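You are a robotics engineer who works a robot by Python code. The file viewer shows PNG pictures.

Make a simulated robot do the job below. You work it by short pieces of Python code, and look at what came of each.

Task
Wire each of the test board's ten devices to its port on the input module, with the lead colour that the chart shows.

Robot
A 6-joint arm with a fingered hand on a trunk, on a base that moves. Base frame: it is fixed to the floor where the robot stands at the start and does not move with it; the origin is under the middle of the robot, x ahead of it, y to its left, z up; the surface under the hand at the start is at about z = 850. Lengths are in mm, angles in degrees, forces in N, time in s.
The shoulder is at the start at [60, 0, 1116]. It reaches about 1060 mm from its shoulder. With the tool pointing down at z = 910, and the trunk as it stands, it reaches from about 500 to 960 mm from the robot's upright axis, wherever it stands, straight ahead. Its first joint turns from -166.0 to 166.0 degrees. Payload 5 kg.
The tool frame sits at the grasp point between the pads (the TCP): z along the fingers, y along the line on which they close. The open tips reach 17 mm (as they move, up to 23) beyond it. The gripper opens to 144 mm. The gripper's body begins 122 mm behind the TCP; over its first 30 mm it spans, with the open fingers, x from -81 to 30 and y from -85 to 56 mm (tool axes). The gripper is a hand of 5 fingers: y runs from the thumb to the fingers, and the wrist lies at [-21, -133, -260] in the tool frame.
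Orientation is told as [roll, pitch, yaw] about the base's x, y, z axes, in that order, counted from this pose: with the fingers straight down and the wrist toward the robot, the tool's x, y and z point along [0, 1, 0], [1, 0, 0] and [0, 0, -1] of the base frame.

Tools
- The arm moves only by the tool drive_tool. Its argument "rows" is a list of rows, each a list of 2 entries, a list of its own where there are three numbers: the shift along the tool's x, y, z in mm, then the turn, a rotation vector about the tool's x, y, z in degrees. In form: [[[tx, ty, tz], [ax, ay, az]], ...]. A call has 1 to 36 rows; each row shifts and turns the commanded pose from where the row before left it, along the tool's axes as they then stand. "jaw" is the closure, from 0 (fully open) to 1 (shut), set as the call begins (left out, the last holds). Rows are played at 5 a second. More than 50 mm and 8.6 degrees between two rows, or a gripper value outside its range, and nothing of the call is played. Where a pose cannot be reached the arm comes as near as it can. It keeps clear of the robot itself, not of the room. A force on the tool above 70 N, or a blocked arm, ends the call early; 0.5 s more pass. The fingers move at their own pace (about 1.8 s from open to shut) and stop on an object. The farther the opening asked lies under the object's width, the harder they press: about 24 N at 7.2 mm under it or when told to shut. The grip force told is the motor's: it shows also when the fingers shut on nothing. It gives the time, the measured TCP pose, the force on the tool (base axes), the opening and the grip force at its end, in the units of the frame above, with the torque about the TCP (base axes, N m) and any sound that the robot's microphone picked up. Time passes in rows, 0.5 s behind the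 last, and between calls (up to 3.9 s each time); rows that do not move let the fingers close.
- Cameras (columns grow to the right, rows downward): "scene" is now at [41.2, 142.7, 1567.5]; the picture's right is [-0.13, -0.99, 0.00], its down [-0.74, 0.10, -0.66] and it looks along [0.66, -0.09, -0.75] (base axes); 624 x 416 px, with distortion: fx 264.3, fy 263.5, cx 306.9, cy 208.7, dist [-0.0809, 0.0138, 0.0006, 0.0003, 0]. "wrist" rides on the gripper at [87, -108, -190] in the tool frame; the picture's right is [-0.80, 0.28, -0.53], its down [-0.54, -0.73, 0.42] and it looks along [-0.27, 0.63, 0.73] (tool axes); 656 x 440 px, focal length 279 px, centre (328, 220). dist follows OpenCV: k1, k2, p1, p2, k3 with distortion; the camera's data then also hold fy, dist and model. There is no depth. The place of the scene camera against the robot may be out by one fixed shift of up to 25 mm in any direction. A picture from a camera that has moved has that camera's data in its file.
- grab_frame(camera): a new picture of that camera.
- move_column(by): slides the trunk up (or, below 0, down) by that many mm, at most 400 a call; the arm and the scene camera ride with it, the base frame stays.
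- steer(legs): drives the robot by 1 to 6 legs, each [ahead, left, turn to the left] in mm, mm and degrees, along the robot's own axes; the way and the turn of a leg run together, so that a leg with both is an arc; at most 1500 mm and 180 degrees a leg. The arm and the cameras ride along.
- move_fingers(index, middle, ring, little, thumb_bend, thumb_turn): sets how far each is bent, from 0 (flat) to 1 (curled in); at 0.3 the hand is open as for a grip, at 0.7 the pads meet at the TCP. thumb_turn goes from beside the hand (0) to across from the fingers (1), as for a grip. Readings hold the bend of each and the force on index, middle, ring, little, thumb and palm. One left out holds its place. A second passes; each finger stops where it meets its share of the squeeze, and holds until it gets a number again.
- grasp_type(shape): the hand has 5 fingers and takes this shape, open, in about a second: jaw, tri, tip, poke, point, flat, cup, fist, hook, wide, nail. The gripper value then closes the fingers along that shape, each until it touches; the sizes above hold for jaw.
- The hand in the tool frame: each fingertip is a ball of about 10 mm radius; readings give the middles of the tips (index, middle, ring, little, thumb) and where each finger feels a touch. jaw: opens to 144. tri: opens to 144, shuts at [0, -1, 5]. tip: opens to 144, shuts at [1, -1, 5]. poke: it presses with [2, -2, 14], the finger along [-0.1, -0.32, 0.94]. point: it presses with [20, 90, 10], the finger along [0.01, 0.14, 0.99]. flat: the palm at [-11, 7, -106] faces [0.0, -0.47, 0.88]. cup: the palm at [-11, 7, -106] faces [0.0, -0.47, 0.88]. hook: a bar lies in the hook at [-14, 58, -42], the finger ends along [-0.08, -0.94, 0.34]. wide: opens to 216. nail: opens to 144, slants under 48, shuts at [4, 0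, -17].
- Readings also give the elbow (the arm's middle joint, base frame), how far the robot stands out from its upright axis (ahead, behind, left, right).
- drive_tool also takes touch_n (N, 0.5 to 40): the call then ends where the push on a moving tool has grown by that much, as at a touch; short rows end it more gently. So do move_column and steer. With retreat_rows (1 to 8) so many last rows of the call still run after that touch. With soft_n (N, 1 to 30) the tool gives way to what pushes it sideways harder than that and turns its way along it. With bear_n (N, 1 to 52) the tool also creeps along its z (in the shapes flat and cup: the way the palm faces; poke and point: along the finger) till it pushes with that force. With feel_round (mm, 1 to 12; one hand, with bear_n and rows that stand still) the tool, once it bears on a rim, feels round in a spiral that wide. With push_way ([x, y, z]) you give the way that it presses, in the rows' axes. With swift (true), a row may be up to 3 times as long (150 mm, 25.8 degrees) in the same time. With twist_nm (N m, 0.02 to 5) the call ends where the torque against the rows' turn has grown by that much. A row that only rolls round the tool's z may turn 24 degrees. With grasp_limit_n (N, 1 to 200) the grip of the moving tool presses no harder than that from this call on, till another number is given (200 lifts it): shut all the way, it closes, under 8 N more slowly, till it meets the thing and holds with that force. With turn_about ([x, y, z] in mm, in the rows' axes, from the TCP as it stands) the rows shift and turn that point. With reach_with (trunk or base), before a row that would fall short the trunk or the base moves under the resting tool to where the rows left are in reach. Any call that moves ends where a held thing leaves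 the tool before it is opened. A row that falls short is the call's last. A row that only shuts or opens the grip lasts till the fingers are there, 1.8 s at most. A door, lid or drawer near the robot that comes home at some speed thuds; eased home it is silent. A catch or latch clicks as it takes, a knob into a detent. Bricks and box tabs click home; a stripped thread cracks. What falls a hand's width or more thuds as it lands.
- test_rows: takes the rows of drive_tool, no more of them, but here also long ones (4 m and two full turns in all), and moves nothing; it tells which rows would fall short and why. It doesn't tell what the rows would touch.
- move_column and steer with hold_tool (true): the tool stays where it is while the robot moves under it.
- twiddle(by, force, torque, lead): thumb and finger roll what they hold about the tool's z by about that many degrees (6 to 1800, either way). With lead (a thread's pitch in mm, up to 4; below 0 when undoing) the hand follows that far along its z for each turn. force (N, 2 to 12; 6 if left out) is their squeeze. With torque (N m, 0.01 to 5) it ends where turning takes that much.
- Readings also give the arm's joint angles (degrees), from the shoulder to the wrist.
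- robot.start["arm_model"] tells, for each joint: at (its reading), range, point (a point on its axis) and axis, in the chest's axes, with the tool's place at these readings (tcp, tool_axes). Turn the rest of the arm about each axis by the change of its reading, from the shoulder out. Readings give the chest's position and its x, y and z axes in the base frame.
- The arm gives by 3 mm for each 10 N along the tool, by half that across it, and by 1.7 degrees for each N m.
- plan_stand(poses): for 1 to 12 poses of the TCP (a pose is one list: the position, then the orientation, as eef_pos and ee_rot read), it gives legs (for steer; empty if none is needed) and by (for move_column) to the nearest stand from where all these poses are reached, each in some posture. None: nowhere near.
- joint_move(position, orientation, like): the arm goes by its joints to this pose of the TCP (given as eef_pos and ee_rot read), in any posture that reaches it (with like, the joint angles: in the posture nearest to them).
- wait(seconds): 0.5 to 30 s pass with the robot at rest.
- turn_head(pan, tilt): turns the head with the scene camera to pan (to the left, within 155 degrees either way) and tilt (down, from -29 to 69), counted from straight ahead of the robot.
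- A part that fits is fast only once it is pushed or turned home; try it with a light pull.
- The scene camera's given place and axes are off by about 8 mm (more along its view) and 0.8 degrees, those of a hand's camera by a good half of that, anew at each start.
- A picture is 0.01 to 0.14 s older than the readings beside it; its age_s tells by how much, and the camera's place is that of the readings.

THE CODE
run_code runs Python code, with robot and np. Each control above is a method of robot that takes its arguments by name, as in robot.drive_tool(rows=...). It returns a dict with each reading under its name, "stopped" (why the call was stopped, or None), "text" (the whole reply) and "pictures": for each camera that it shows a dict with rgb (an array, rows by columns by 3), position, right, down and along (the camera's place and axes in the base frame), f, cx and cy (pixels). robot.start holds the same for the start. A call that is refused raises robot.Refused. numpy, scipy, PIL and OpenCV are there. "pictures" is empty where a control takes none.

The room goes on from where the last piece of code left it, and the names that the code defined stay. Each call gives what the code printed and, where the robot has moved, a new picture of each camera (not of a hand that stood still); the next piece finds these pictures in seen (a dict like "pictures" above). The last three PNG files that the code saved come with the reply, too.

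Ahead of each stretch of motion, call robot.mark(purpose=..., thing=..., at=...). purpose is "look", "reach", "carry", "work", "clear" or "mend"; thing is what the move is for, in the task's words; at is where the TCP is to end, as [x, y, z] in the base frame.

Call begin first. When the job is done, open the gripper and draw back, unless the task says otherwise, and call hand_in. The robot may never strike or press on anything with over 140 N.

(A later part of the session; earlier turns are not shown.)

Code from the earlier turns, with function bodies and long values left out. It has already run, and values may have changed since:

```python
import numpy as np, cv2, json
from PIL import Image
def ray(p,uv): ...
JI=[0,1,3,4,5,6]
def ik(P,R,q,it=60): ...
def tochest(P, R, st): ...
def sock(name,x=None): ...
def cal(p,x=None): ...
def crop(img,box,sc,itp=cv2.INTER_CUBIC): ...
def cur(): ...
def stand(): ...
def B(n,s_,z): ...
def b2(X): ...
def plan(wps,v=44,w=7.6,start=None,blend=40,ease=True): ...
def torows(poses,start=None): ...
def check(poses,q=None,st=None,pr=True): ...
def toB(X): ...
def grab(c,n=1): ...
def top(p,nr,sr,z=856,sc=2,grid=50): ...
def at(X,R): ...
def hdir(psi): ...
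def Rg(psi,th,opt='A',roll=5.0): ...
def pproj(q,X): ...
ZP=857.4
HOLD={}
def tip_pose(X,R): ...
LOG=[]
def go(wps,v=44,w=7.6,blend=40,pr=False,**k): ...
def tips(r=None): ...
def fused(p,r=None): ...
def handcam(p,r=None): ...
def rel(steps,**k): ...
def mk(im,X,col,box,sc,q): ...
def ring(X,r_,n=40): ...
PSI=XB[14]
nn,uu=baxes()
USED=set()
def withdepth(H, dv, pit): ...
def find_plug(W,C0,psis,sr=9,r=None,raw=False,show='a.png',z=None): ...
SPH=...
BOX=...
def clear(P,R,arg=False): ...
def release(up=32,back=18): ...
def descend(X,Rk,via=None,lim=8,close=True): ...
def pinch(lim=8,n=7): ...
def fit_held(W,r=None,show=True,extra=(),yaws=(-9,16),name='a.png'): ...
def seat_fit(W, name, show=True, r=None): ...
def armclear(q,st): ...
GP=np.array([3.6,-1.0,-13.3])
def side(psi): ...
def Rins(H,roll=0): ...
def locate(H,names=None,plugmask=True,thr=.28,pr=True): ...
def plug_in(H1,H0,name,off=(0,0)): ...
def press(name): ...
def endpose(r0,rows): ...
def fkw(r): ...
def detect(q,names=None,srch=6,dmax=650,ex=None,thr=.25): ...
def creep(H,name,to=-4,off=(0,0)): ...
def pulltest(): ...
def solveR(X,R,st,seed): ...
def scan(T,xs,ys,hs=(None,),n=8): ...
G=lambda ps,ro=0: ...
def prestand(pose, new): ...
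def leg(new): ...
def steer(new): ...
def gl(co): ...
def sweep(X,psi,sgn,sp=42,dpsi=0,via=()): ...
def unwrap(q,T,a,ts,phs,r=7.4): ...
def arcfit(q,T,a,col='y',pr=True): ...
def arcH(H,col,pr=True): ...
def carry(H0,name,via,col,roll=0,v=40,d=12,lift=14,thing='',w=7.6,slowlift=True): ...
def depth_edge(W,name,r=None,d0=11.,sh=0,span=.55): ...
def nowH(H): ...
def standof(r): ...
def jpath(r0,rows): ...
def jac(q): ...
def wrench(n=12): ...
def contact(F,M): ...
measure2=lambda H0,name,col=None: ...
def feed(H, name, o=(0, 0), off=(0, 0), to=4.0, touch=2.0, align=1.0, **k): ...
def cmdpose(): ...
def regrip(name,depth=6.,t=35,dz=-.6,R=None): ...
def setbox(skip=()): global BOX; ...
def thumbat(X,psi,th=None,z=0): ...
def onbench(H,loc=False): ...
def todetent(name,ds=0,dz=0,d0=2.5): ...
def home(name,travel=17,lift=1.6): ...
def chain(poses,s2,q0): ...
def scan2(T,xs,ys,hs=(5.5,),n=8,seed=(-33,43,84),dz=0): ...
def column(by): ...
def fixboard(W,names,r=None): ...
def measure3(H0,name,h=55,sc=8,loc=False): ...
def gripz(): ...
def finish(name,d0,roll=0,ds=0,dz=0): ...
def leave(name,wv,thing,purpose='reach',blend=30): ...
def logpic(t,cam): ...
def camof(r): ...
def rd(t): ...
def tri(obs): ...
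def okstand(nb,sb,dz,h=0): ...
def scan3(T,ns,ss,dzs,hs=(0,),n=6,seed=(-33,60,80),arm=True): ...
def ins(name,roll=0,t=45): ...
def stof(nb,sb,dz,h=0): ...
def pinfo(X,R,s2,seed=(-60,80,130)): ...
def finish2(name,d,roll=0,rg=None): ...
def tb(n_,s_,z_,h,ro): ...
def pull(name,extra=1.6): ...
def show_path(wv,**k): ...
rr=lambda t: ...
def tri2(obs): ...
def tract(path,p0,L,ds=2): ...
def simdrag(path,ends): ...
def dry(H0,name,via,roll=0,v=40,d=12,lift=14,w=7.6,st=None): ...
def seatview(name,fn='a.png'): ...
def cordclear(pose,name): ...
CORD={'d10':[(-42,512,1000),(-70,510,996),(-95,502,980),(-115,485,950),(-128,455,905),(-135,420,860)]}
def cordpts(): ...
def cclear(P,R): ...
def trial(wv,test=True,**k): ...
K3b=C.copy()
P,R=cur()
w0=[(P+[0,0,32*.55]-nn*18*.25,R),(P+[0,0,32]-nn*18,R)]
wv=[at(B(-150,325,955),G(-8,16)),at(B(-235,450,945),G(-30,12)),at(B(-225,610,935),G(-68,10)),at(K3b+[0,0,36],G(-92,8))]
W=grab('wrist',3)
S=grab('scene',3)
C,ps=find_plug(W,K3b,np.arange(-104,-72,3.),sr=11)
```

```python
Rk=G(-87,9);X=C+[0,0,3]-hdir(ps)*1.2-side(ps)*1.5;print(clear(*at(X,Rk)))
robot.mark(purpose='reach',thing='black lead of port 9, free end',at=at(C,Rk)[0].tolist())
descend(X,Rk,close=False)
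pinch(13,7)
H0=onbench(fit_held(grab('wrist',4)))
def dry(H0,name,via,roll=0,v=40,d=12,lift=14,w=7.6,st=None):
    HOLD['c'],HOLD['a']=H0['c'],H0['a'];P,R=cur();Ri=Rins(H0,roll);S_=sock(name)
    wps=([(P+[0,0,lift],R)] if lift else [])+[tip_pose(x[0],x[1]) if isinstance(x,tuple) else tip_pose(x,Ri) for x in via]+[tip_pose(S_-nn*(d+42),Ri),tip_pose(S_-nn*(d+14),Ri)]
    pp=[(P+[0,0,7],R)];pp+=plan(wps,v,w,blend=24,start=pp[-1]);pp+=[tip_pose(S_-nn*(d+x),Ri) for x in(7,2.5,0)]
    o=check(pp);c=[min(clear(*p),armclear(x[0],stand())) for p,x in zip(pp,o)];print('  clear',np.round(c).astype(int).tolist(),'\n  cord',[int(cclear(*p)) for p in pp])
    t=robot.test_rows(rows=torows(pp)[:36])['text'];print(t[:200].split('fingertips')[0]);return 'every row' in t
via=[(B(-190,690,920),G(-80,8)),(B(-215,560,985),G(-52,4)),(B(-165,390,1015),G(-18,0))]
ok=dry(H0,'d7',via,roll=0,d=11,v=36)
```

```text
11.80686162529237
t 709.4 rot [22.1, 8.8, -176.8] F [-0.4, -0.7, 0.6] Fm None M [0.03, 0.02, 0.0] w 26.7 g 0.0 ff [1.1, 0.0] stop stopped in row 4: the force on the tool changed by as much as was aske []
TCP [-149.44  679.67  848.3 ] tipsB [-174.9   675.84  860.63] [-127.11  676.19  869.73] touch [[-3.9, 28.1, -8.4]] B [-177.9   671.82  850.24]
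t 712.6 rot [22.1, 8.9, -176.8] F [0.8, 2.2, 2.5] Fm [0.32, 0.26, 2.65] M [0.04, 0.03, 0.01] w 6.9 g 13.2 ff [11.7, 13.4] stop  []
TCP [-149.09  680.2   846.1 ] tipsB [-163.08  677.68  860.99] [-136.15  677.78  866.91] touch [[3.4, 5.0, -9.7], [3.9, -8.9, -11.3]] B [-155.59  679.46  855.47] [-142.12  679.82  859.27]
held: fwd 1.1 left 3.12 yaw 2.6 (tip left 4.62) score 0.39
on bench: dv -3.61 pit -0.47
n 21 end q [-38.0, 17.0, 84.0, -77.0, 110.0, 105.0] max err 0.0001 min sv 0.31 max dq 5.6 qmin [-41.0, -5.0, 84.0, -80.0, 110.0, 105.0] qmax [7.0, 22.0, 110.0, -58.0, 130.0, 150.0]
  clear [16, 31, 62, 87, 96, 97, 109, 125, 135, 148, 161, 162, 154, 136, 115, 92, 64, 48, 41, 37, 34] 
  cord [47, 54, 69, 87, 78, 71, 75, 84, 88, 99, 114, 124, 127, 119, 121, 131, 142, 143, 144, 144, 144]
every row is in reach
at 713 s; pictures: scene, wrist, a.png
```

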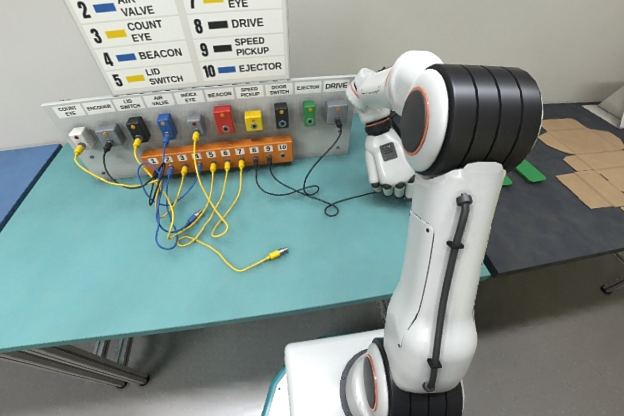

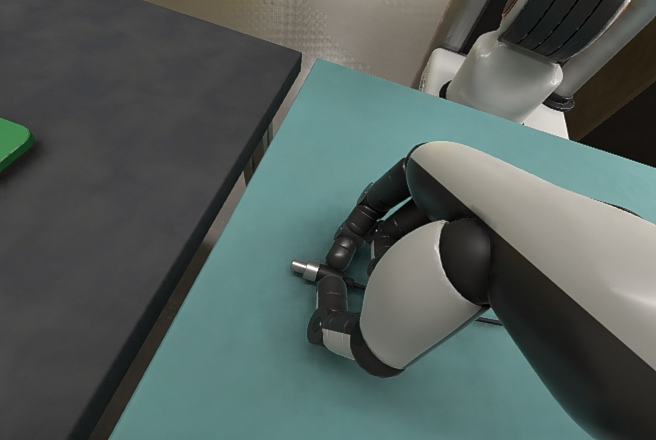

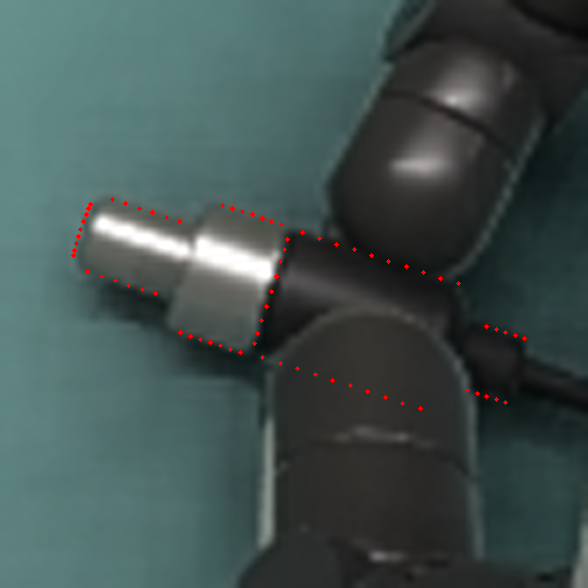

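```python
via=[(B(-190,690,920),G(-80,8)),(B(-215,560,985),G(-52,4)),(B(-200,390,1010),G(-22,0)),(B(-140,262,1010),G(-4,0))]
if dry(H0,'d7',via,roll=0,d=11,v=36):
    H1=carry(H0,'d7',via,'k',roll=0,thing='black lead to SPEED PICKUP',d=11,v=36)
    W=H1['W']
    for n in['d5']: print(n,depth_edge(W,n));seat_fit(W,n,show=False)
    def rimview(names,fn='b.png'):
        W=grab('wrist',8);q=cal(handcam(W)[0]);ims=[]
        for nm in names:
            c=np.round(pproj(q,sock(nm))[0]).astype(int);box=(c[0]-20,c[1]-30,c[0]+20,c[1]+26);im=crop(W['rgb'],box,11).astype(float)
            lo,hi=np.percentile(im,[2,98]);im=np.clip((im-lo)/(hi-lo)*255,0,255).astype(np.uint8);im2=im.copy();mk(im2,ring(sock(nm),9.3,20),(255,0,255),box,11,q);ims+=[im,im2]
        Image.fromarray(np.hstack(ims)).save(fn)
    rimview(['d7','d6'])
```

```text
n 23 end q [-38.0, 17.0, 84.0, -77.0, 110.0, 105.0] max err 0.0001 min sv 0.31 max dq 6.0 qmin [-49.0, -5.0, 84.0, -81.0, 110.0, 105.0] qmax [7.0, 22.0, 110.0, -58.0, 133.0, 150.0]
  clear [16, 31, 62, 87, 96, 97, 110, 127, 143, 163, 181, 187, 185, 175, 150, 125, 103, 89, 64, 48, 41, 37, 34] 
  cord [47, 54, 70, 87, 77, 71, 75, 85, 94, 112, 130, 148, 156, 162, 170, 179, 164, 149, 142, 143, 144, 144, 144]
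every row is in reach

n 23 end q [-38.0, 17.0, 84.0, -77.0, 110.0, 105.0] max err 0.0001 min sv 0.31 max dq 6.0 qmin [-49.0, -5.0, 84.0, -81.0, 110.0, 105.0] qmax [7.0, 22.0, 110.0, -58.0, 133.0, 150.0]
clearance 15.5
t 717.5 rot [22.3, -0.3, -86.9] F [-0.5, -1.1, 0.3] Fm None M [-0.02, -0.04, 0.01] w 5.5 g 6.4 ff [6.1, 5.8] stop  []
TCP [-43.72 292.74 992.2 ] tipsB [ -46.23  304.16 1009.14] [ -46.05  276.63 1010.68] touch [[2.9, 5.1, -11.3], [2.9, -7.8, -12.5]] B [ -45.52  297.71 1003.78] [ -45.47  284.79 1004.82]
held: fwd 1.4 left 3.84 yaw 0.4 (tip left 4.08) score 0.45
dv -4.69 pit 0.89 tip [-11.5    0.37   1.26] w 5.5
reading-aim [-0.38 -0.25  1.99]
d5 18.8
seat: depth -0.7 nose-left 3.6 shift -3.3 score 0.17
at 719 s; pictures: scene, wrist, a.png, b.png
```

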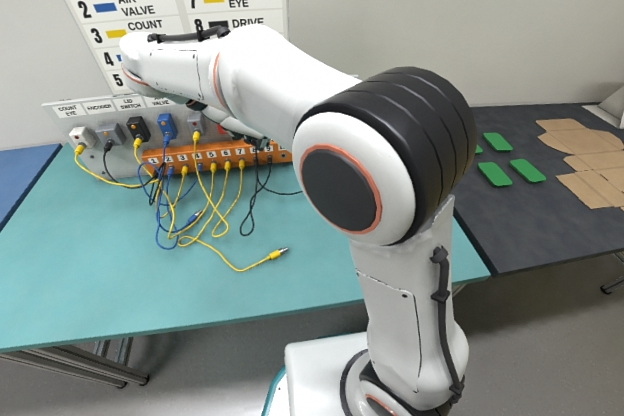

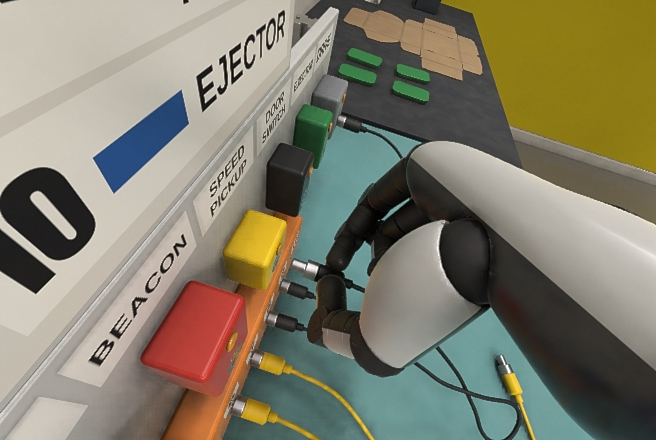

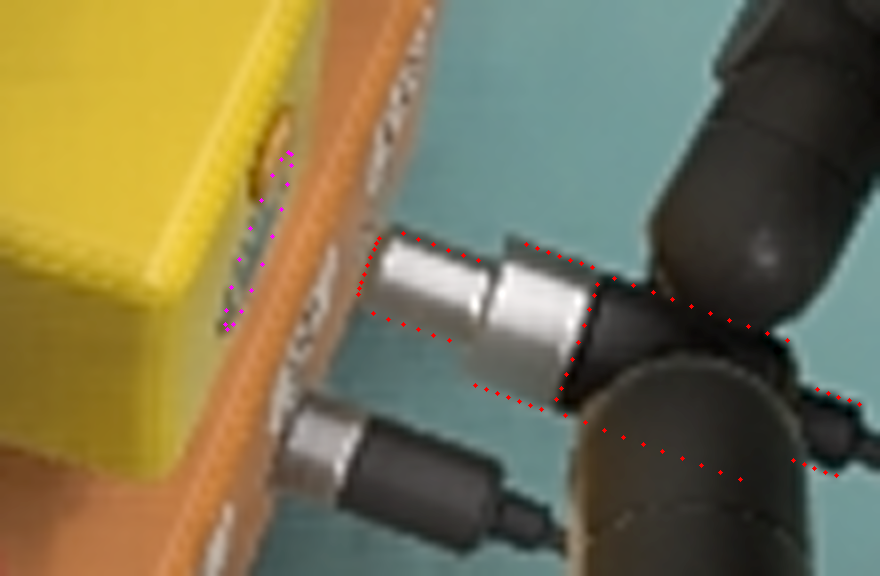

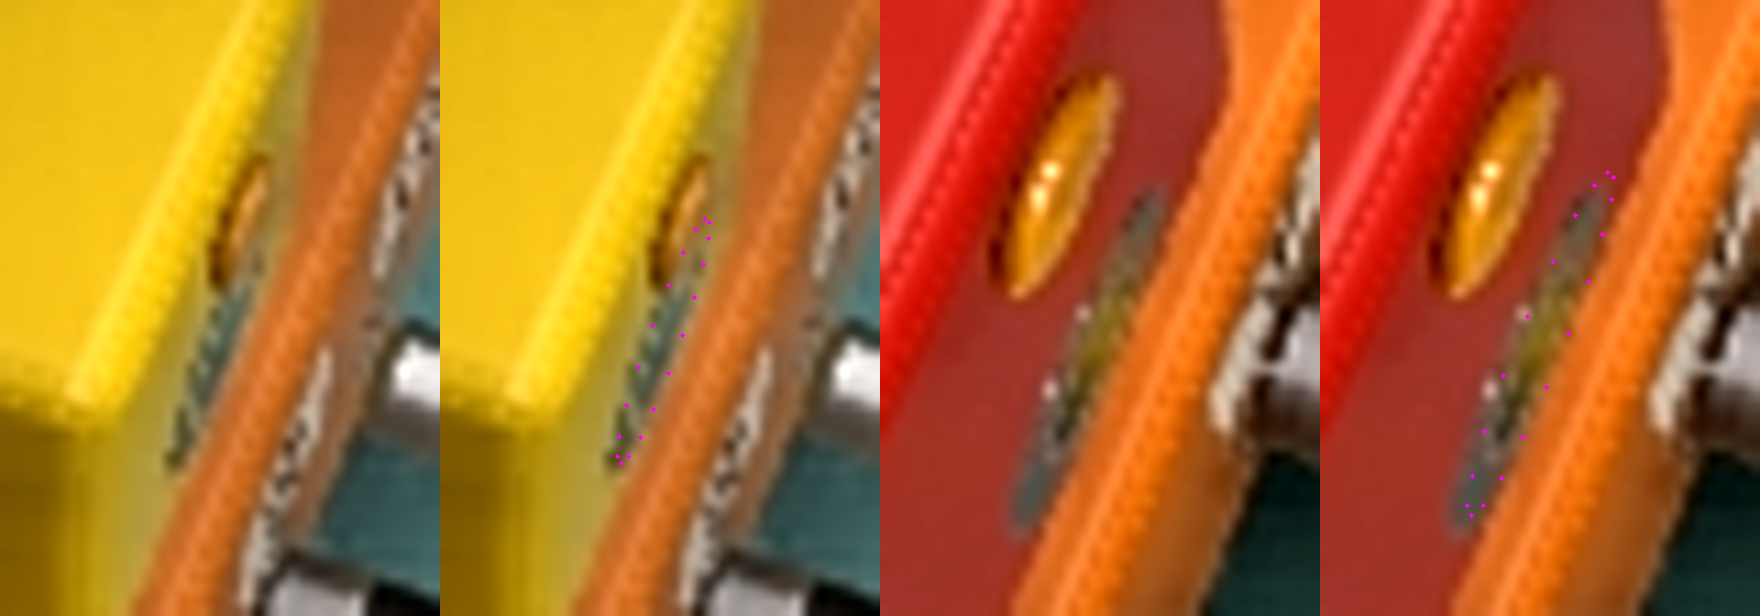

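```python
for n in['p6','p7','p9']: print(n,depth_edge(W,n));seat_fit(W,n,show=False)
d=feed(withdepth(H1,-4.5,.5),'d7',o=(-.1,1.4),off=(-.7,0),to=5.5,touch=2.6)
```

```text
p6 11.2
seat: depth 11.5 nose-left -1.3 shift -1.1 score 0.67
p7 11.5
seat: depth 11.7 nose-left -1.7 shift -1.1 score 0.67
p9 11.6
seat: depth 11.6 nose-left -2.1 shift -1.1 score 0.34
t 721.8 rot [21.5, -0.3, -85.5] F [-0.4, 0.5, -0.6] Fm None M [0.01, -0.02, 0.02] w 4.8 g 8.2 ff [7.3, 7.3] stop stopped in row 10: the force on the tool changed by as much as was ask []
rows 10 tip [ 3.7   0.24 -1.27] edge depth 3.7
TCP [-29.43 293.57 990.3 ] tipsB [ -29.76  304.88 1006.31] [ -31.1   276.65 1007.62] touch [[2.0, 4.3, -11.2], [3.0, -8.9, -11.4]] B [ -31.74  297.78 1001.48] [ -30.69  284.59 1001.96]
held: fwd -0.6 left 4.64 yaw 1.4 (tip left 5.44) score 0.53
at 722 s; pictures: scene, wrist, a.png
```

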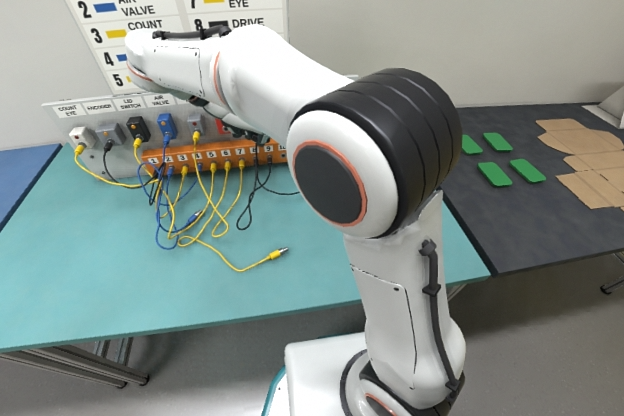

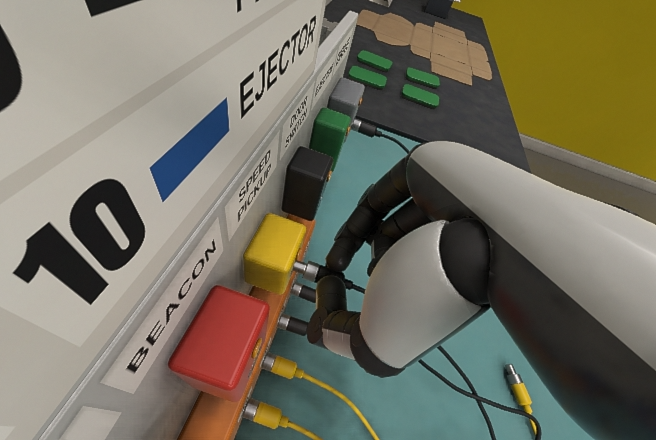

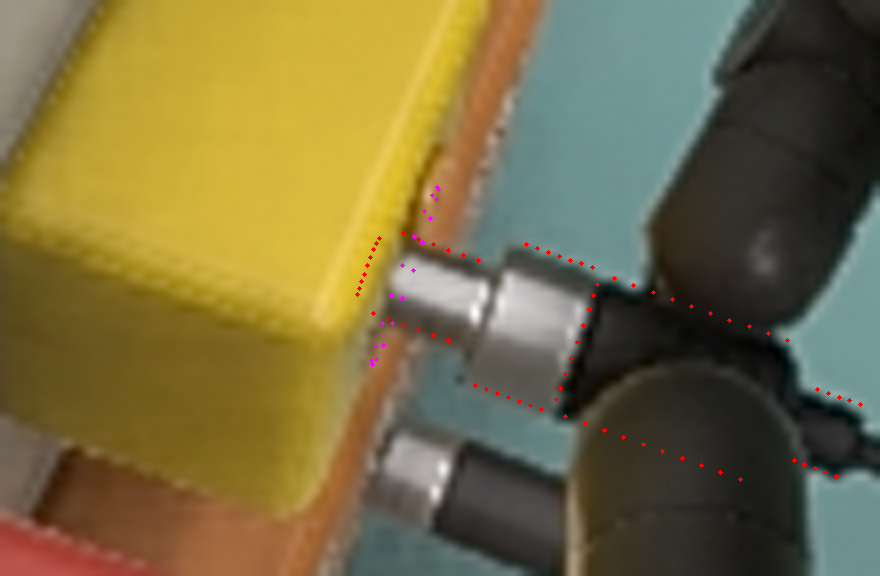

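```python
r=rel([(1.0,-.4,0),(1.2,-.2,0),(1.2,0,0)],touch_n=5);tips()
W=grab('wrist',3);d=depth_edge(W,'d7',d0=5);print('edge',d)
def seat(name,d,roll=0,dz=-2.0,ds=0):
    if not regrip(name,depth=d,t=36.0,dz=dz,R=G(PSI-2.5,roll)): return False
    if not home(name,travel=22.3-d,lift=1.5): print('NO SNAP');return False
    f,d=pull(name)
    if f>1.5: USED.add(name)
if d>4.4: seat('d7',d)
print(sorted(USED))
```

```text
t 723.0 rot [21.5, -0.3, -85.5] F [-2.2, 0.5, 0.8] Fm None M [-0.02, -0.04, 0.05] w 5.3 g 13.2 ff [10.9, 12.0] stop  []
TCP [-25.46 292.94 989.7 ] tipsB [ -26.57  303.54 1006.36] [ -29.1   276.89 1007.11] touch [[0.8, 4.7, -8.8], [2.7, -9.0, -10.1]] B [-28.01 297.56 998.21] [ -26.51  283.87 1000.04]
edge 5.9
shift [-3.5  -1.23 -4.69]
GP off [-29.16  -0.87  -0.19]
depth 6.1
t 726.7 rot [22.0, 0.2, -87.3] F [-3.1, -4.4, -0.5] Fm [-0.7, -1.06, 0.15] M [0.04, 0.0, -0.09] w 7.5 g 24.3 ff [18.5, 15.7] stop  []
TCP [-30.47 292.87 985.5 ] tipsB [ -29.68  306.58 1003.28] [ -32.43  277.93 1004.11] touch [[7.0, 6.6, -14.3], [2.5, -8.5, -14.9]] B [ -29.65  299.57 1001.36] [ -33.34  284.28 1000.28]
t 728.8 rot [22.1, 0.2, -87.7] F [-14.7, -3.2, 0.7] Fm [-14.74, -3.25, 0.98] M [0.05, -0.15, -0.18] w 7.4 g 24.4 ff [22.1, 19.9] stop  [('heard', 'snap')]
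TCP [-17.89 291.44 988.  ] tipsB [ -17.22  305.15 1005.79] [ -23.05  278.01 1005.95] touch [[8.5, 6.4, -9.6], [1.9, -6.6, -14.2]] B [ -13.97  298.1  1000.07] [ -21.11  284.7  1001.89]
edge depth 12.8
seat: depth 12.8 nose-left 1.8 shift -1.0 score 0.37
t 730.1 rot [21.9, 0.0, -87.2] F [5.3, 1.1, 0.2] Fm [5.26, 1.83, 0.58] M [-0.07, 0.08, -0.06] w 6.0 g 24.2 ff [18.3, 19.1] stop  []
pull 5.4 N, edge depth 12.4
['d1', 'd10', 'd2', 'd3', 'd4', 'd5', 'd7', 'p1', 'p2', 'p3', 'p4', 'p5', 'p6', 'p7', 'p8', 'p9']
at 730 s; pictures: scene, wrist, a.png
```

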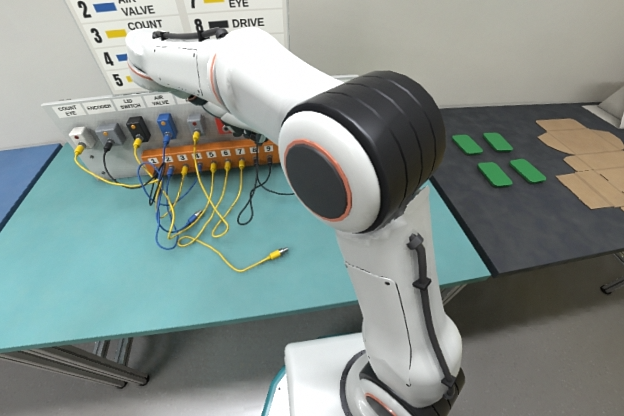

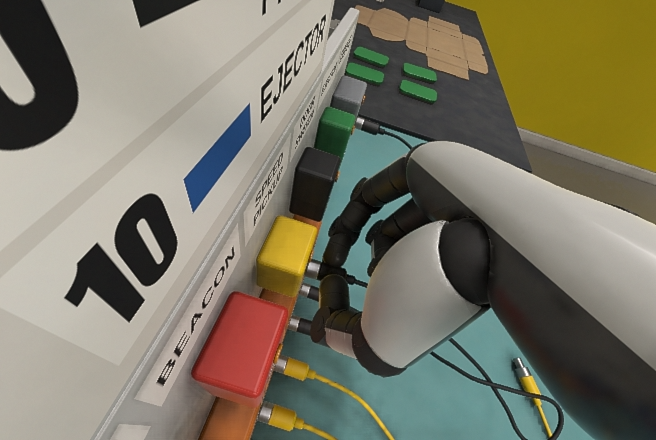

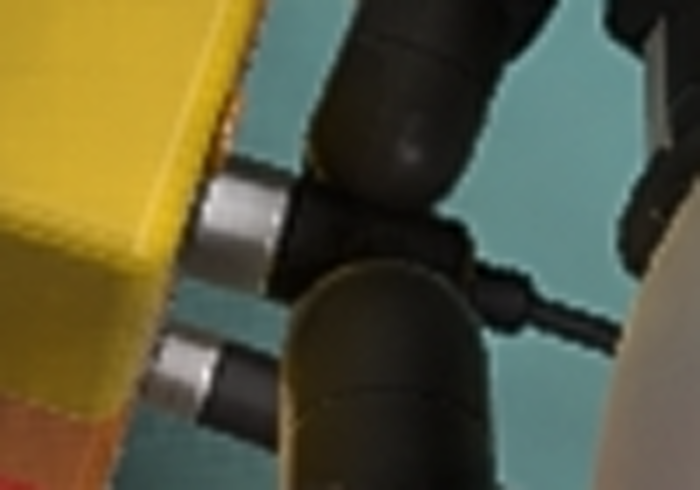

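```python
setbox();s0=stand();Bh=B(186,499,ZP+7);out=[]
def lowest(P,R): return ((P+SPH[9:,:3]@R.T)[:,2]-SPH[9:,3]).min()-850
for h in(85,95,105,115):
  for th in(25,30,35,40,45,50):
    for ro in(-10,-5,0,5,10):
        R=Rg(h,th,roll=ro);p=at(Bh,R);c=clear(*p,arg=True);lo=lowest(*p)
        if c[0]<8 or lo<6: continue
        row=[c[0],h,th,ro,(int(c[1][0]),int(c[1][1])),round(lo)]
        for dz in(0,100):
            s2=(s0[0],s0[1],s0[2],s0[3]+dz);pp,r_=tochest(*p,s2);q=np.array([20,55,0,45,20,70,-60.]);q,e,sv=ik(pp,r_,q);row+=['%s e%.2f sv%.2f arm%d'%(np.round(q[JI]).astype(int).tolist(),e,sv,armclear(q,s2))]
        out.append(row)
out.sort(key=lambda r:-r[0])
for r_ in out[:30]: print(r_)
print(BOX[:8])
```

```text
[19.2, 95, 30, 10, (7, 4), 22, '[12, 50, 51, 16, 69, -33] e0.00 sv0.21 arm4', '[12, 55, 57, 24, 59, -37] e0.00 sv0.24 arm4']
[18.1, 95, 35, 10, (7, 4), 17, '[13, 51, 52, 21, 70, -34] e0.00 sv0.22 arm20', '[13, 56, 57, 29, 61, -40] e0.00 sv0.24 arm20']
[18.0, 105, 25, 10, (6, 2), 27, '[11, 57, 37, 9, 81, -42] e0.00 sv0.15 arm-5', '[11, 60, 46, 16, 69, -45] e0.00 sv0.19 arm0']
[17.5, 105, 30, 10, (7, 4), 22, '[12, 59, 35, 12, 83, -43] e0.00 sv0.14 arm7', '[12, 62, 44, 19, 72, -46] e0.00 sv0.18 arm8']
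[17.0, 95, 40, 10, (7, 4), 10, '[14, 52, 52, 26, 71, -36] e0.00 sv0.22 arm35', '[14, 57, 56, 34, 63, -42] e0.00 sv0.24 arm32']
[16.7, 105, 35, 10, (7, 4), 17, '[14, 61, 34, 15, 86, -43] e0.00 sv0.13 arm20', '[14, 64, 42, 22, 75, -47] e0.00 sv0.17 arm20']
[15.8, 105, 40, 10, (7, 4), 10, '[15, 63, 32, 19, 88, -43] e0.00 sv0.12 arm33', '[15, 67, 40, 25, 78, -48] e0.00 sv0.16 arm33']
[13.3, 115, 35, 5, (7, 4), 19, '[14, 68, 22, 16, 95, -55] e0.01 sv0.01 arm29', '[14, 72, 28, 21, 86, -59] e0.00 sv0.10 arm30']
[13.1, 115, 25, 10, (6, 11), 27, '[11, 67, 19, 4, 96, -53] e0.03 sv0.06 arm-5', '[11, 70, 27, 10, 85, -55] e0.00 sv0.09 arm-3']
[12.6, 115, 40, 5, (7, 4), 12, '[16, 71, 19, 18, 99, -55] e0.03 sv0.06 arm41', '[16, 81, 15, 21, 94, -57] e0.00 sv0.02 arm43']
[12.5, 115, 30, 10, (6, 11), 22, '[13, 68, 19, 7, 98, -52] e0.05 sv0.06 arm8', '[13, 79, 13, 9, 94, -54] e0.00 sv0.00 arm10']
[12.2, 115, 35, 10, (6, 11), 17, '[14, 69, 19, 10, 100, -52] e0.06 sv0.06 arm21', '[14, 77, 19, 14, 93, -54] e0.04 sv0.06 arm23']
[12.2, 115, 40, 10, (6, 11), 10, '[15, 71, 19, 13, 102, -52] e0.08 sv0.06 arm33', '[15, 78, 19, 17, 95, -54] e0.05 sv0.06 arm35']
[11.7, 115, 30, 5, (2, 25), 24, '[13, 67, 23, 13, 93, -55] e0.00 sv0.07 arm17', '[13, 68, 35, 20, 80, -60] e0.00 sv0.14 arm17']
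[11.5, 105, 40, 5, (7, 4), 12, '[15, 58, 43, 27, 80, -49] e0.00 sv0.18 arm40', '[15, 63, 48, 33, 72, -55] e0.00 sv0.20 arm40']
[11.2, 85, 35, 10, (0, 24), 17, '[12, 44, 63, 25, 57, -24] e0.00 sv0.26 arm2', '[12, 50, 68, 34, 48, -31] e0.00 sv0.25 arm3']
[10.5, 85, 40, 10, (2, 25), 10, '[13, 45, 65, 31, 58, -28] e0.00 sv0.26 arm15', '[13, 51, 68, 41, 50, -36] e0.00 sv0.25 arm15']
[9.2, 95, 25, 10, (0, 24), 27, '[10, 50, 51, 11, 68, -31] e0.00 sv0.21 arm-12', '[10, 54, 57, 19, 57, -35] e0.00 sv0.24 arm-11']
[8.4, 115, 40, 0, (7, 4), 13, '[16, 68, 26, 24, 93, -59] e0.00 sv0.09 arm49', '[16, 72, 33, 30, 85, -65] e0.00 sv0.13 arm49']
[((35, -210, 850), (52, 575, 1102)), ((50, -175, 850), (85, -140, 1102)), ((45, 519, 850), (78, 553, 1102)), ((35, -33, 1100), (52, 397, 1410)), ((0, -180, 982), (36, 545, 1058)), ((0, -25, 874), (36, 385, 950)), ((292, -2000, 0), (400, 2000, 3000)), ((45, 519, 850), (134, 553, 856))]
at 730 s; pictures: none, as the robot has not moved
```

```python
for r0,rows,k,r in LOG:
    t=r.get('touch')
    if t and t[0] and r['shape']=='nail' and t[0][1]-r['fingertips'][0][1]>-2: print(r['time_s'],'idx',t[0],r['fingertips'][0],r['ee_rot'],r['width'])
    if t and t[4] and r['shape']=='nail' and t[4][1]-r['fingertips'][4][1]<2: print(r['time_s'],'thumb',t[4],r['fingertips'][4],r['ee_rot'],r['width'])
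import json
print({k:(type(v).__name__) for k,v in robot.start.items()})
W=grab('wrist',2);Image.fromarray(crop(W['rgb'],(290,130,450,390),4)).save('a.png')
```

```text
327.0 idx [-4.0, 28.1, -8.8] [2.8, 23.2, -15.9] [22.3, 11.7, 175.0] 26.2
495.8 thumb [-5.4, -57.8, -16.4] [2.8, -22.7, -17.8] [22.1, 0.5, 78.9] 26.0
496.9 thumb [-6.0, -59.5, -16.5] [2.8, -24.8, -17.5] [22.1, 0.7, 79.0] 26.2
599.2 idx [-4.0, 27.9, -7.8] [2.8, 23.4, -16.0] [22.2, 7.6, -179.4] 25.9
709.4 idx [-3.9, 28.1, -8.4] [3.4, 23.4, -16.0] [22.1, 8.8, -176.8] 26.7
{'stopped': 'NoneType', 'text': 'str', 'time_s': 'float', 'eef_pos': 'list', 'ee_rot': 'list', 'force': 'list', 'moment': 'list', 'width': 'float', 'grip_force': 'float', 'shape': 'str', 'bend': 'list', 'finger forces': 'list', 'fingertips': 'list', 'joint angles': 'list', 'elbow': 'list', 'trunk travel left (down, up)': 'list', 'robot x, y, heading': 'list', 'stands out': 'list', 'chest position': 'list', 'chest axes': 'list', 'head pan, tilt': 'list', 'pictures': 'dict', 'arm_model': 'dict'}
at 730 s; pictures: a.png
```

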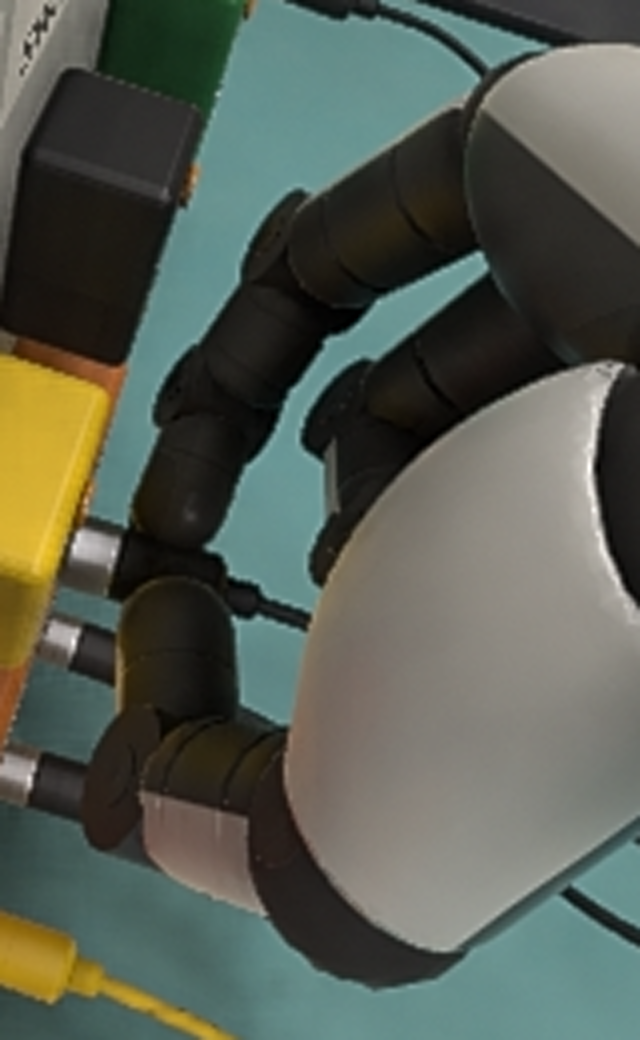

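```python
q=cal(handcam(W)[0]);P,R=fused(W,None)
def ontool(uv,x):
    o,v=ray(q,uv);o=R.T@(o-P);v=R.T@v;return np.round(o+v*(x-o[0])/v[0],1)
for nm,uv in[('ball',(342.5,248.5)),('DIP',(356.5,223)),('PIP',(378,190)),('thumb ball',(329,298)),('thumb IP',(329,338))]:
    print(nm,[ontool(uv,x).tolist() for x in(2,3.5,5,6.5)])
print([np.round(pproj(q,P+R@np.array(p))[0],1) for p in([4.3,22.1,-16.4],[2.7,-22.4,-17.1],[3,50,-28],[5,66,-58])])
```

```text
ball [[2.0, 24.8, -13.7], [3.5, 22.5, -16.7], [5.0, 20.2, -19.7], [6.5, 17.9, -22.7]]
DIP [[2.0, 48.0, -25.0], [3.5, 45.3, -27.8], [5.0, 42.6, -30.6], [6.5, 39.9, -33.5]]
PIP [[2.0, 75.7, -46.2], [3.5, 72.5, -48.6], [5.0, 69.3, -51.1], [6.5, 66.2, -53.5]]
thumb ball [[2.0, -22.6, -16.7], [3.5, -24.1, -19.7], [5.0, -25.6, -22.6], [6.5, -27.1, -25.6]]
thumb IP [[2.0, -54.1, -32.8], [3.5, -55.1, -35.5], [5.0, -56.0, -38.1], [6.5, -57.0, -40.8]]
[array([341.4, 248.5]), array([328.6, 297.2]), array([358.2, 219.3]), array([382.9, 188.5])]
at 730 s; pictures: none, as the robot has not moved
```

```python
def clear_each(P,R,boxes=None):
    X=toB(P+SPH[:,:3]@R.T);d=np.array([np.linalg.norm(np.maximum(0,np.maximum(np.array(a)-X,X-np.array(b))),axis=1)-SPH[:,3] for a,b in (boxes or BOX[:8])]);return d
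for sp_ in(499,507):
 for h in(100,106,112):
  for th in(36,42,47):
    for ro in(-4,0):
        R=Rg(h,th,roll=ro);p=at(B(186,sp_,ZP+8),R);d=clear_each(*p);s2=(s0[0],s0[1],s0[2],s0[3]+90);pp,r_=tochest(*p,s2);q_,e,sv=ik(pp,r_,np.array([20,55,0,45,20,70,-60.]))
        print(sp_,h,th,ro,'plate %.0f(%d) post %.0f(%d) wall %.0f low %.0f'%(d[0].min(),d[0].argmin(),d[2].min(),d[2].argmin(),d[6].min(),lowest(*p)),'q4 %.0f e %.2f arm %.0f'%(q_[3],e,armclear(q_,s2)))
```

```text
499 100 36 -4 plate 0(25) post -17(25) wall 27 low 21 q4 67 e 0.00 arm 26
499 100 36 0 plate 13(25) post -13(25) wall 24 low 20 q4 63 e 0.00 arm 32
499 100 42 -4 plate 2(25) post -6(25) wall 26 low 12 q4 64 e 0.00 arm 39
499 100 42 0 plate 15(25) post -5(25) wall 24 low 11 q4 61 e 0.00 arm 43
499 100 47 -4 plate 4(25) post 10(25) wall 26 low 5 q4 62 e 0.00 arm 49
499 100 47 0 plate 16(25) post 10(25) wall 24 low 4 q4 59 e 0.00 arm 52
499 106 36 -4 plate 6(25) post -13(25) wall 25 low 21 q4 59 e 0.00 arm 42
499 106 36 0 plate 18(25) post -8(25) wall 23 low 20 q4 55 e 0.00 arm 39
499 106 42 -4 plate 10(25) post 6(25) wall 24 low 12 q4 55 e 0.00 arm 55
499 106 42 0 plate 22(25) post 7(25) wall 22 low 11 q4 51 e 0.00 arm 52
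499 106 47 -4 plate 17(25) post 22(25) wall 24 low 5 q4 52 e 0.00 arm 65
499 106 47 0 plate 27(25) post 23(25) wall 21 low 4 q4 48 e 0.00 arm 62
499 112 36 -4 plate 12(25) post -2(25) wall 24 low 21 q4 50 e 0.00 arm 46
499 112 36 0 plate 25(25) post 2(25) wall 22 low 20 q4 45 e 0.00 arm 40
499 112 42 -4 plate 20(25) post 18(25) wall 23 low 12 q4 44 e 0.00 arm 58
499 112 42 0 plate 31(25) post 20(25) wall 21 low 11 q4 39 e 0.00 arm 53
499 112 47 -4 plate 31(25) post 33(6) wall 22 low 5 q4 39 e 0.00 arm 67
499 112 47 0 plate 40(25) post 35(25) wall 20 low 4 q4 33 e 0.00 arm 63
507 100 36 -4 plate 0(25) post -17(25) wall 27 low 21 q4 66 e 0.00 arm 33
507 100 36 0 plate 13(25) post -13(25) wall 24 low 20 q4 62 e 0.00 arm 38
507 100 42 -4 plate 2(25) post 2(25) wall 26 low 12 q4 63 e 0.00 arm 46
507 100 42 0 plate 15(25) post 2(25) wall 24 low 11 q4 60 e 0.00 arm 50
507 100 47 -4 plate 8(25) post 18(25) wall 26 low 5 q4 61 e 0.00 arm 56
507 100 47 0 plate 18(25) post 18(25) wall 24 low 4 q4 58 e 0.00 arm 59
507 106 36 -4 plate 6(25) post -5(25) wall 25 low 21 q4 58 e 0.00 arm 49
507 106 36 0 plate 18(25) post -4(25) wall 23 low 20 q4 54 e 0.00 arm 45
507 106 42 -4 plate 11(25) post 14(25) wall 24 low 12 q4 54 e 0.00 arm 62
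507 106 42 0 plate 23(25) post 14(25) wall 22 low 11 q4 50 e 0.00 arm 58
507 106 47 -4 plate 22(25) post 27(6) wall 24 low 5 q4 51 e 0.00 arm 67
507 106 47 0 plate 31(25) post 30(6) wall 21 low 4 q4 47 e 0.00 arm 68
507 112 36 -4 plate 12(25) post 6(25) wall 24 low 21 q4 49 e 0.00 arm 52
507 112 36 0 plate 25(25) post 8(25) wall 22 low 20 q4 43 e 0.00 arm 46
507 112 42 -4 plate 23(25) post 26(25) wall 23 low 12 q4 43 e 0.00 arm 65
507 112 42 0 plate 33(25) post 27(25) wall 21 low 11 q4 37 e 0.00 arm 60
507 112 47 -4 plate 36(25) post 35(6) wall 22 low 5 q4 37 e 0.00 arm 67
507 112 47 0 plate 44(25) post 38(6) wall 20 low 4 q4 31 e 0.00 arm 70
at 730 s; pictures: none, as the robot has not moved
```

```python
CORD['d7']=[(-42,291,1000),(-70,290,996),(-95,288,980),(-118,285,950),(-140,282,905),(-170,280,865)]
setbox(['d7']);P,R=cur();RB=Rg(111,44,roll=-2)
w0=[(P+[0,0,32*.55]-nn*18*.25,R),(P+[0,0,32]-nn*18,R)]
wv=[at(B(-85,420,1050),G(4,6)),at(B(-90,600,1045),G(20,16)),at(B(-40,700,990),G(62,14)),at(B(100,700,940),Rg(98,32,roll=4)),at(B(180,620,915),Rg(109,42,roll=0)),at(B(186,535,ZP+45),RB)]
t=trial(w0+wv,blend=30,w=6.8)
print(pinfo(B(186,503,ZP+8),RB,stand(),seed=(20,80,-50)))
```

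```text
n 25 end q [20.0, 68.0, 23.0, 27.0, 96.0, -57.0] max err 0.0478 min sv 0.01 max dq 32.5 qmin [-37.0, -11.0, 2.0, -78.0, 61.0, -58.0] qmax [32.0, 78.0, 106.0, 27.0, 113.0, 100.0]
clear [19, 40, 54, 68, 51, 42, 53, 69, 84, 90, 100, 113, 124, 131, 128, 119, 113, 111, 114, 104, 72, 37, 25, 22, 21] 
cord [23, 30, 52, 66, 49, 41, 50, 69, 84, 91, 101, 114, 130, 147, 157, 161, 168, 179, 193, 205, 205, 208, 201, 182, 176] 
dq [3, 6, 6, 6, 7, 8, 10, 12, 13, 11, 12, 12, 12, 11, 10, 8, 8, 7, 9, 12, 13, 32, 3, 15, 5]
would fall short: row 22, 23 (row 22: the arm is stretched; short by 8.0 mm and 1.0 degrees; another posture of the arm reaches the last pose; with reach_with the robot looks for a place from which th
[17, 63, 38, 33, 86, -60] e 0.000 sv 0.16 arm 62 hand 6
at 730 s; pictures: scene, wrist
```

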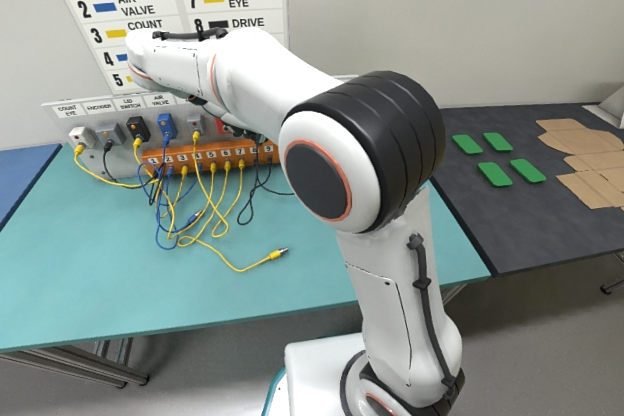

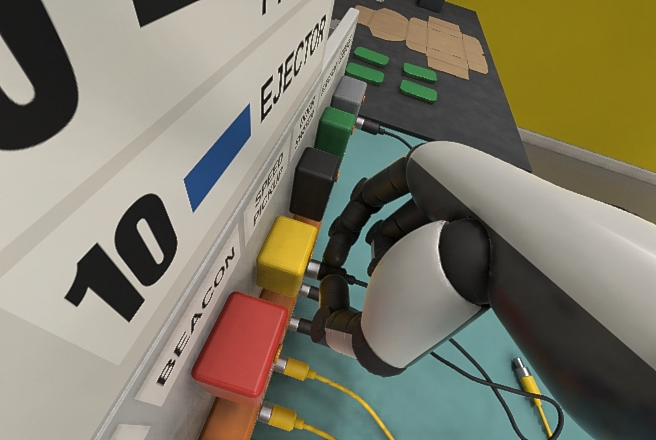

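```python
wv=[at(B(-85,420,1050),G(4,6)),at(B(-90,600,1045),G(20,16)),at(B(-40,690,990),G(60,14)),at(B(95,680,935),Rg(88,30,roll=4)),at(B(172,600,910),Rg(98,40,roll=0)),at(B(185,528,ZP+42),Rg(107,43,roll=-2))]
t=trial(w0+wv,blend=30,w=6.8)
if 'every row' in t['text']:
    w0=release();setbox();robot.mark(purpose='reach',thing='blue lead behind the board',at=wv[-1][0].tolist());r=go(w0+wv,blend=30,w=6.8,v=42);tips()
    W=grab('wrist',4)
    Image.fromarray(top(handcam(W)[0],(100,300),(400,640),z=857,sc=4,grid=20)).save('c.png')
    Image.fromarray(cv2.resize(W['rgb'],None,fx=2,fy=2,interpolation=cv2.INTER_CUBIC)).save('b.png')
```

```text
n 24 end q [19.0, 58.0, 41.0, 32.0, 84.0, -57.0] max err 0.0002 min sv 0.17 max dq 13.8 qmin [-37.0, -11.0, 41.0, -78.0, 60.0, -57.0] qmax [30.0, 58.0, 106.0, 32.0, 113.0, 100.0]
clear [19, 39, 53, 67, 53, 43, 53, 63, 82, 86, 94, 104, 116, 123, 119, 104, 94, 92, 88, 71, 59, 37, 27, 23] 
cord [22, 29, 51, 69, 51, 41, 50, 63, 82, 87, 95, 106, 119, 135, 144, 145, 151, 163, 173, 173, 174, 174, 165, 160] 
dq [2, 6, 6, 5, 6, 8, 9, 11, 13, 10, 11, 11, 11, 11, 9, 8, 8, 8, 7, 6, 6, 6, 4, 2]
every row is in reach

t 738.6 rot [43.0, -2.1, 17.0] F [0.3, 0.9, 0.5] Fm None M [-0.01, 0.03, -0.03] w 26.8 g 0.1 ff [0.0, 0.0] stop  []
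TCP [184.27 521.28 886.8 ] tipsB [208.54 525.55 900.91] [162.56 535.98 901.06] touch [] B
at 739 s; pictures: scene, wrist, c.png, b.png
```

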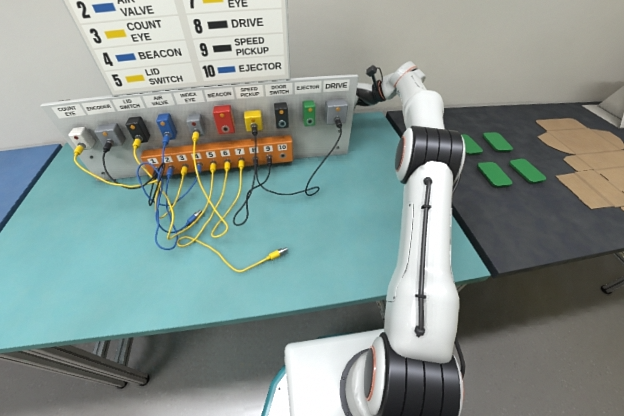

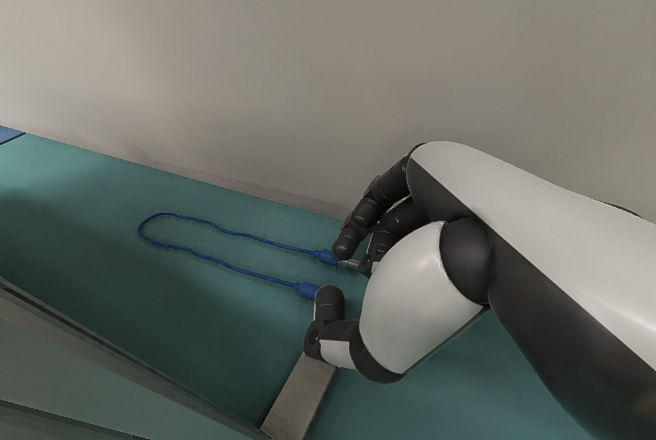

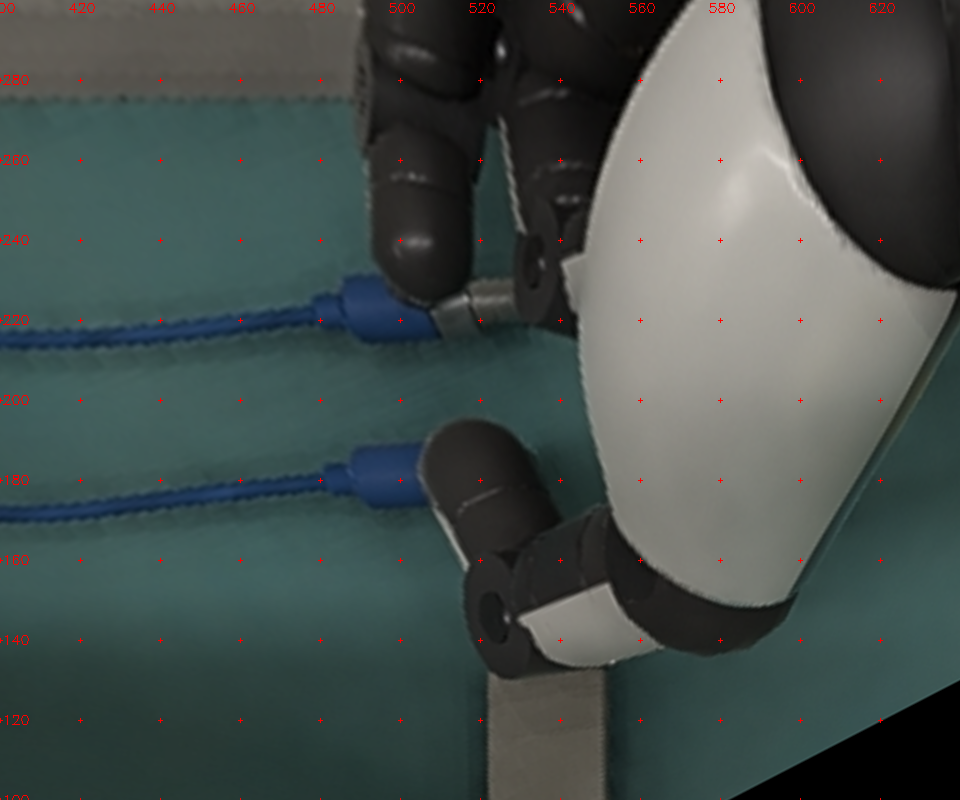

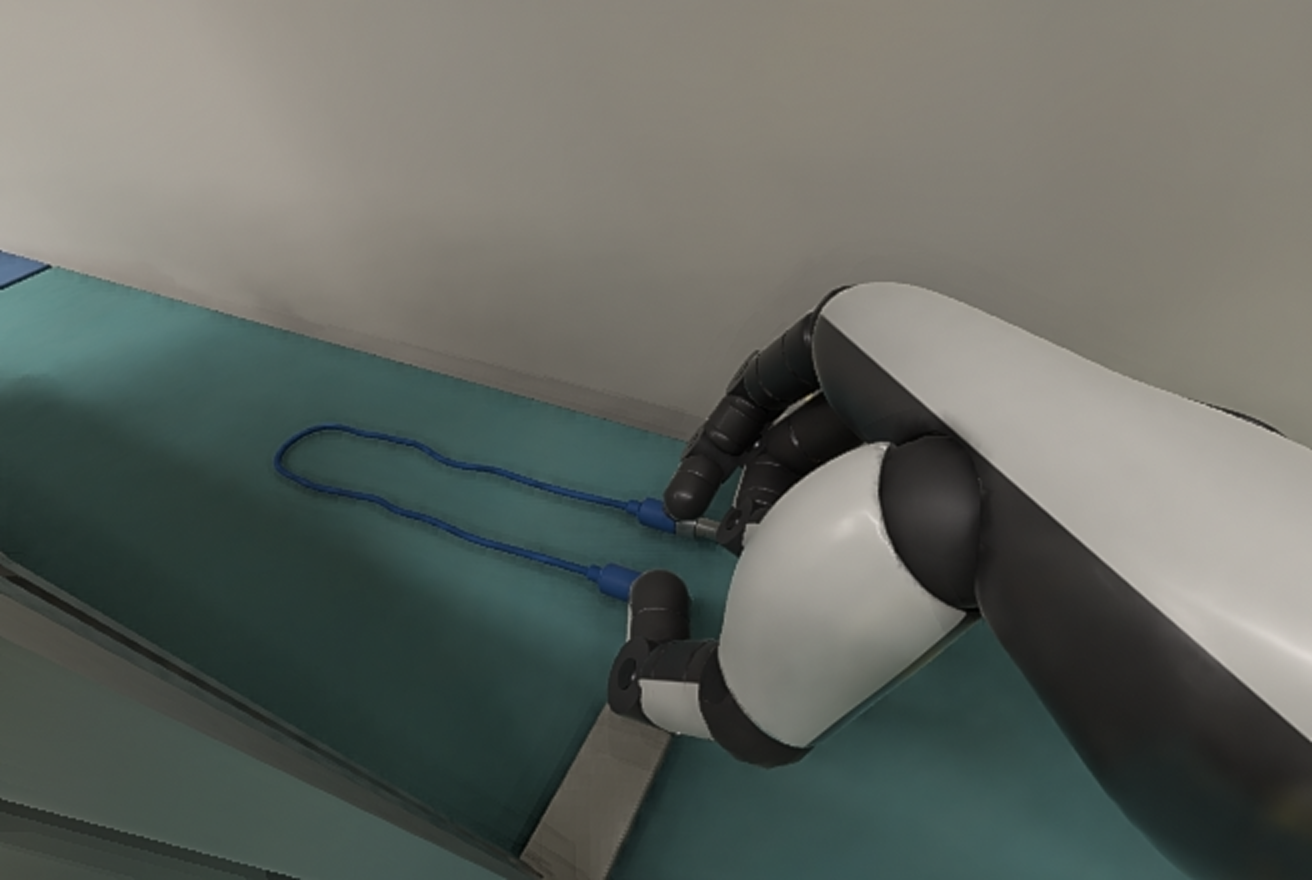

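```python
RB=Rg(110,44,roll=-2);X=B(180,499.5,ZP)
d=clear_each(*at(X+[0,0,6],RB));print(d.min(1).round(0))
robot.mark(purpose='reach',thing='blue lead behind the board',at=at(X+[0,0,6],RB)[0].tolist())
r=go([at(X+[0,0,24]+uu*3,RB),at(X+[0,0,14],RB)],v=10,blend=5,touch_n=5,quiet=True)
P,R=cur();e=X-(P+R@GP);e[2]=0;print(b2(P+R@GP),r['stopped'])
r=go([(P+e*.8+[0,0,-2],R),(P+e*.8+[0,0,-12],R)],v=2.2,touch_n=2.2,blend=1);tips()
W=grab('wrist',4);P,R=cur();print('GP',b2(P+R@GP))
Image.fromarray(top(handcam(W)[0],(100,300),(400,640),z=857,sc=4,grid=20)).save('c.png')
```

```text
[ 19. 636.  19. 185.  49. 156.  28.   3.]
[179.84 498.03 872.61] None
t 742.0 rot [43.8, -2.0, 20.2] F [-0.7, -0.1, 1.9] Fm None M [-0.09, -0.07, 0.03] w 26.8 g 0.0 ff [0.0, 0.0] stop stopped in row 4: the force on the tool changed by as much as was aske []
TCP [181.01 492.85 859.3 ] tipsB [205.55 495.94 873.25] [160.23 508.94 873.46] touch [[-71.8, 23.2, -55.5]] B [226.88 574.04 850.48]
GP [181.33 499.6  871.35]
at 742 s; pictures: scene, wrist, c.png
```

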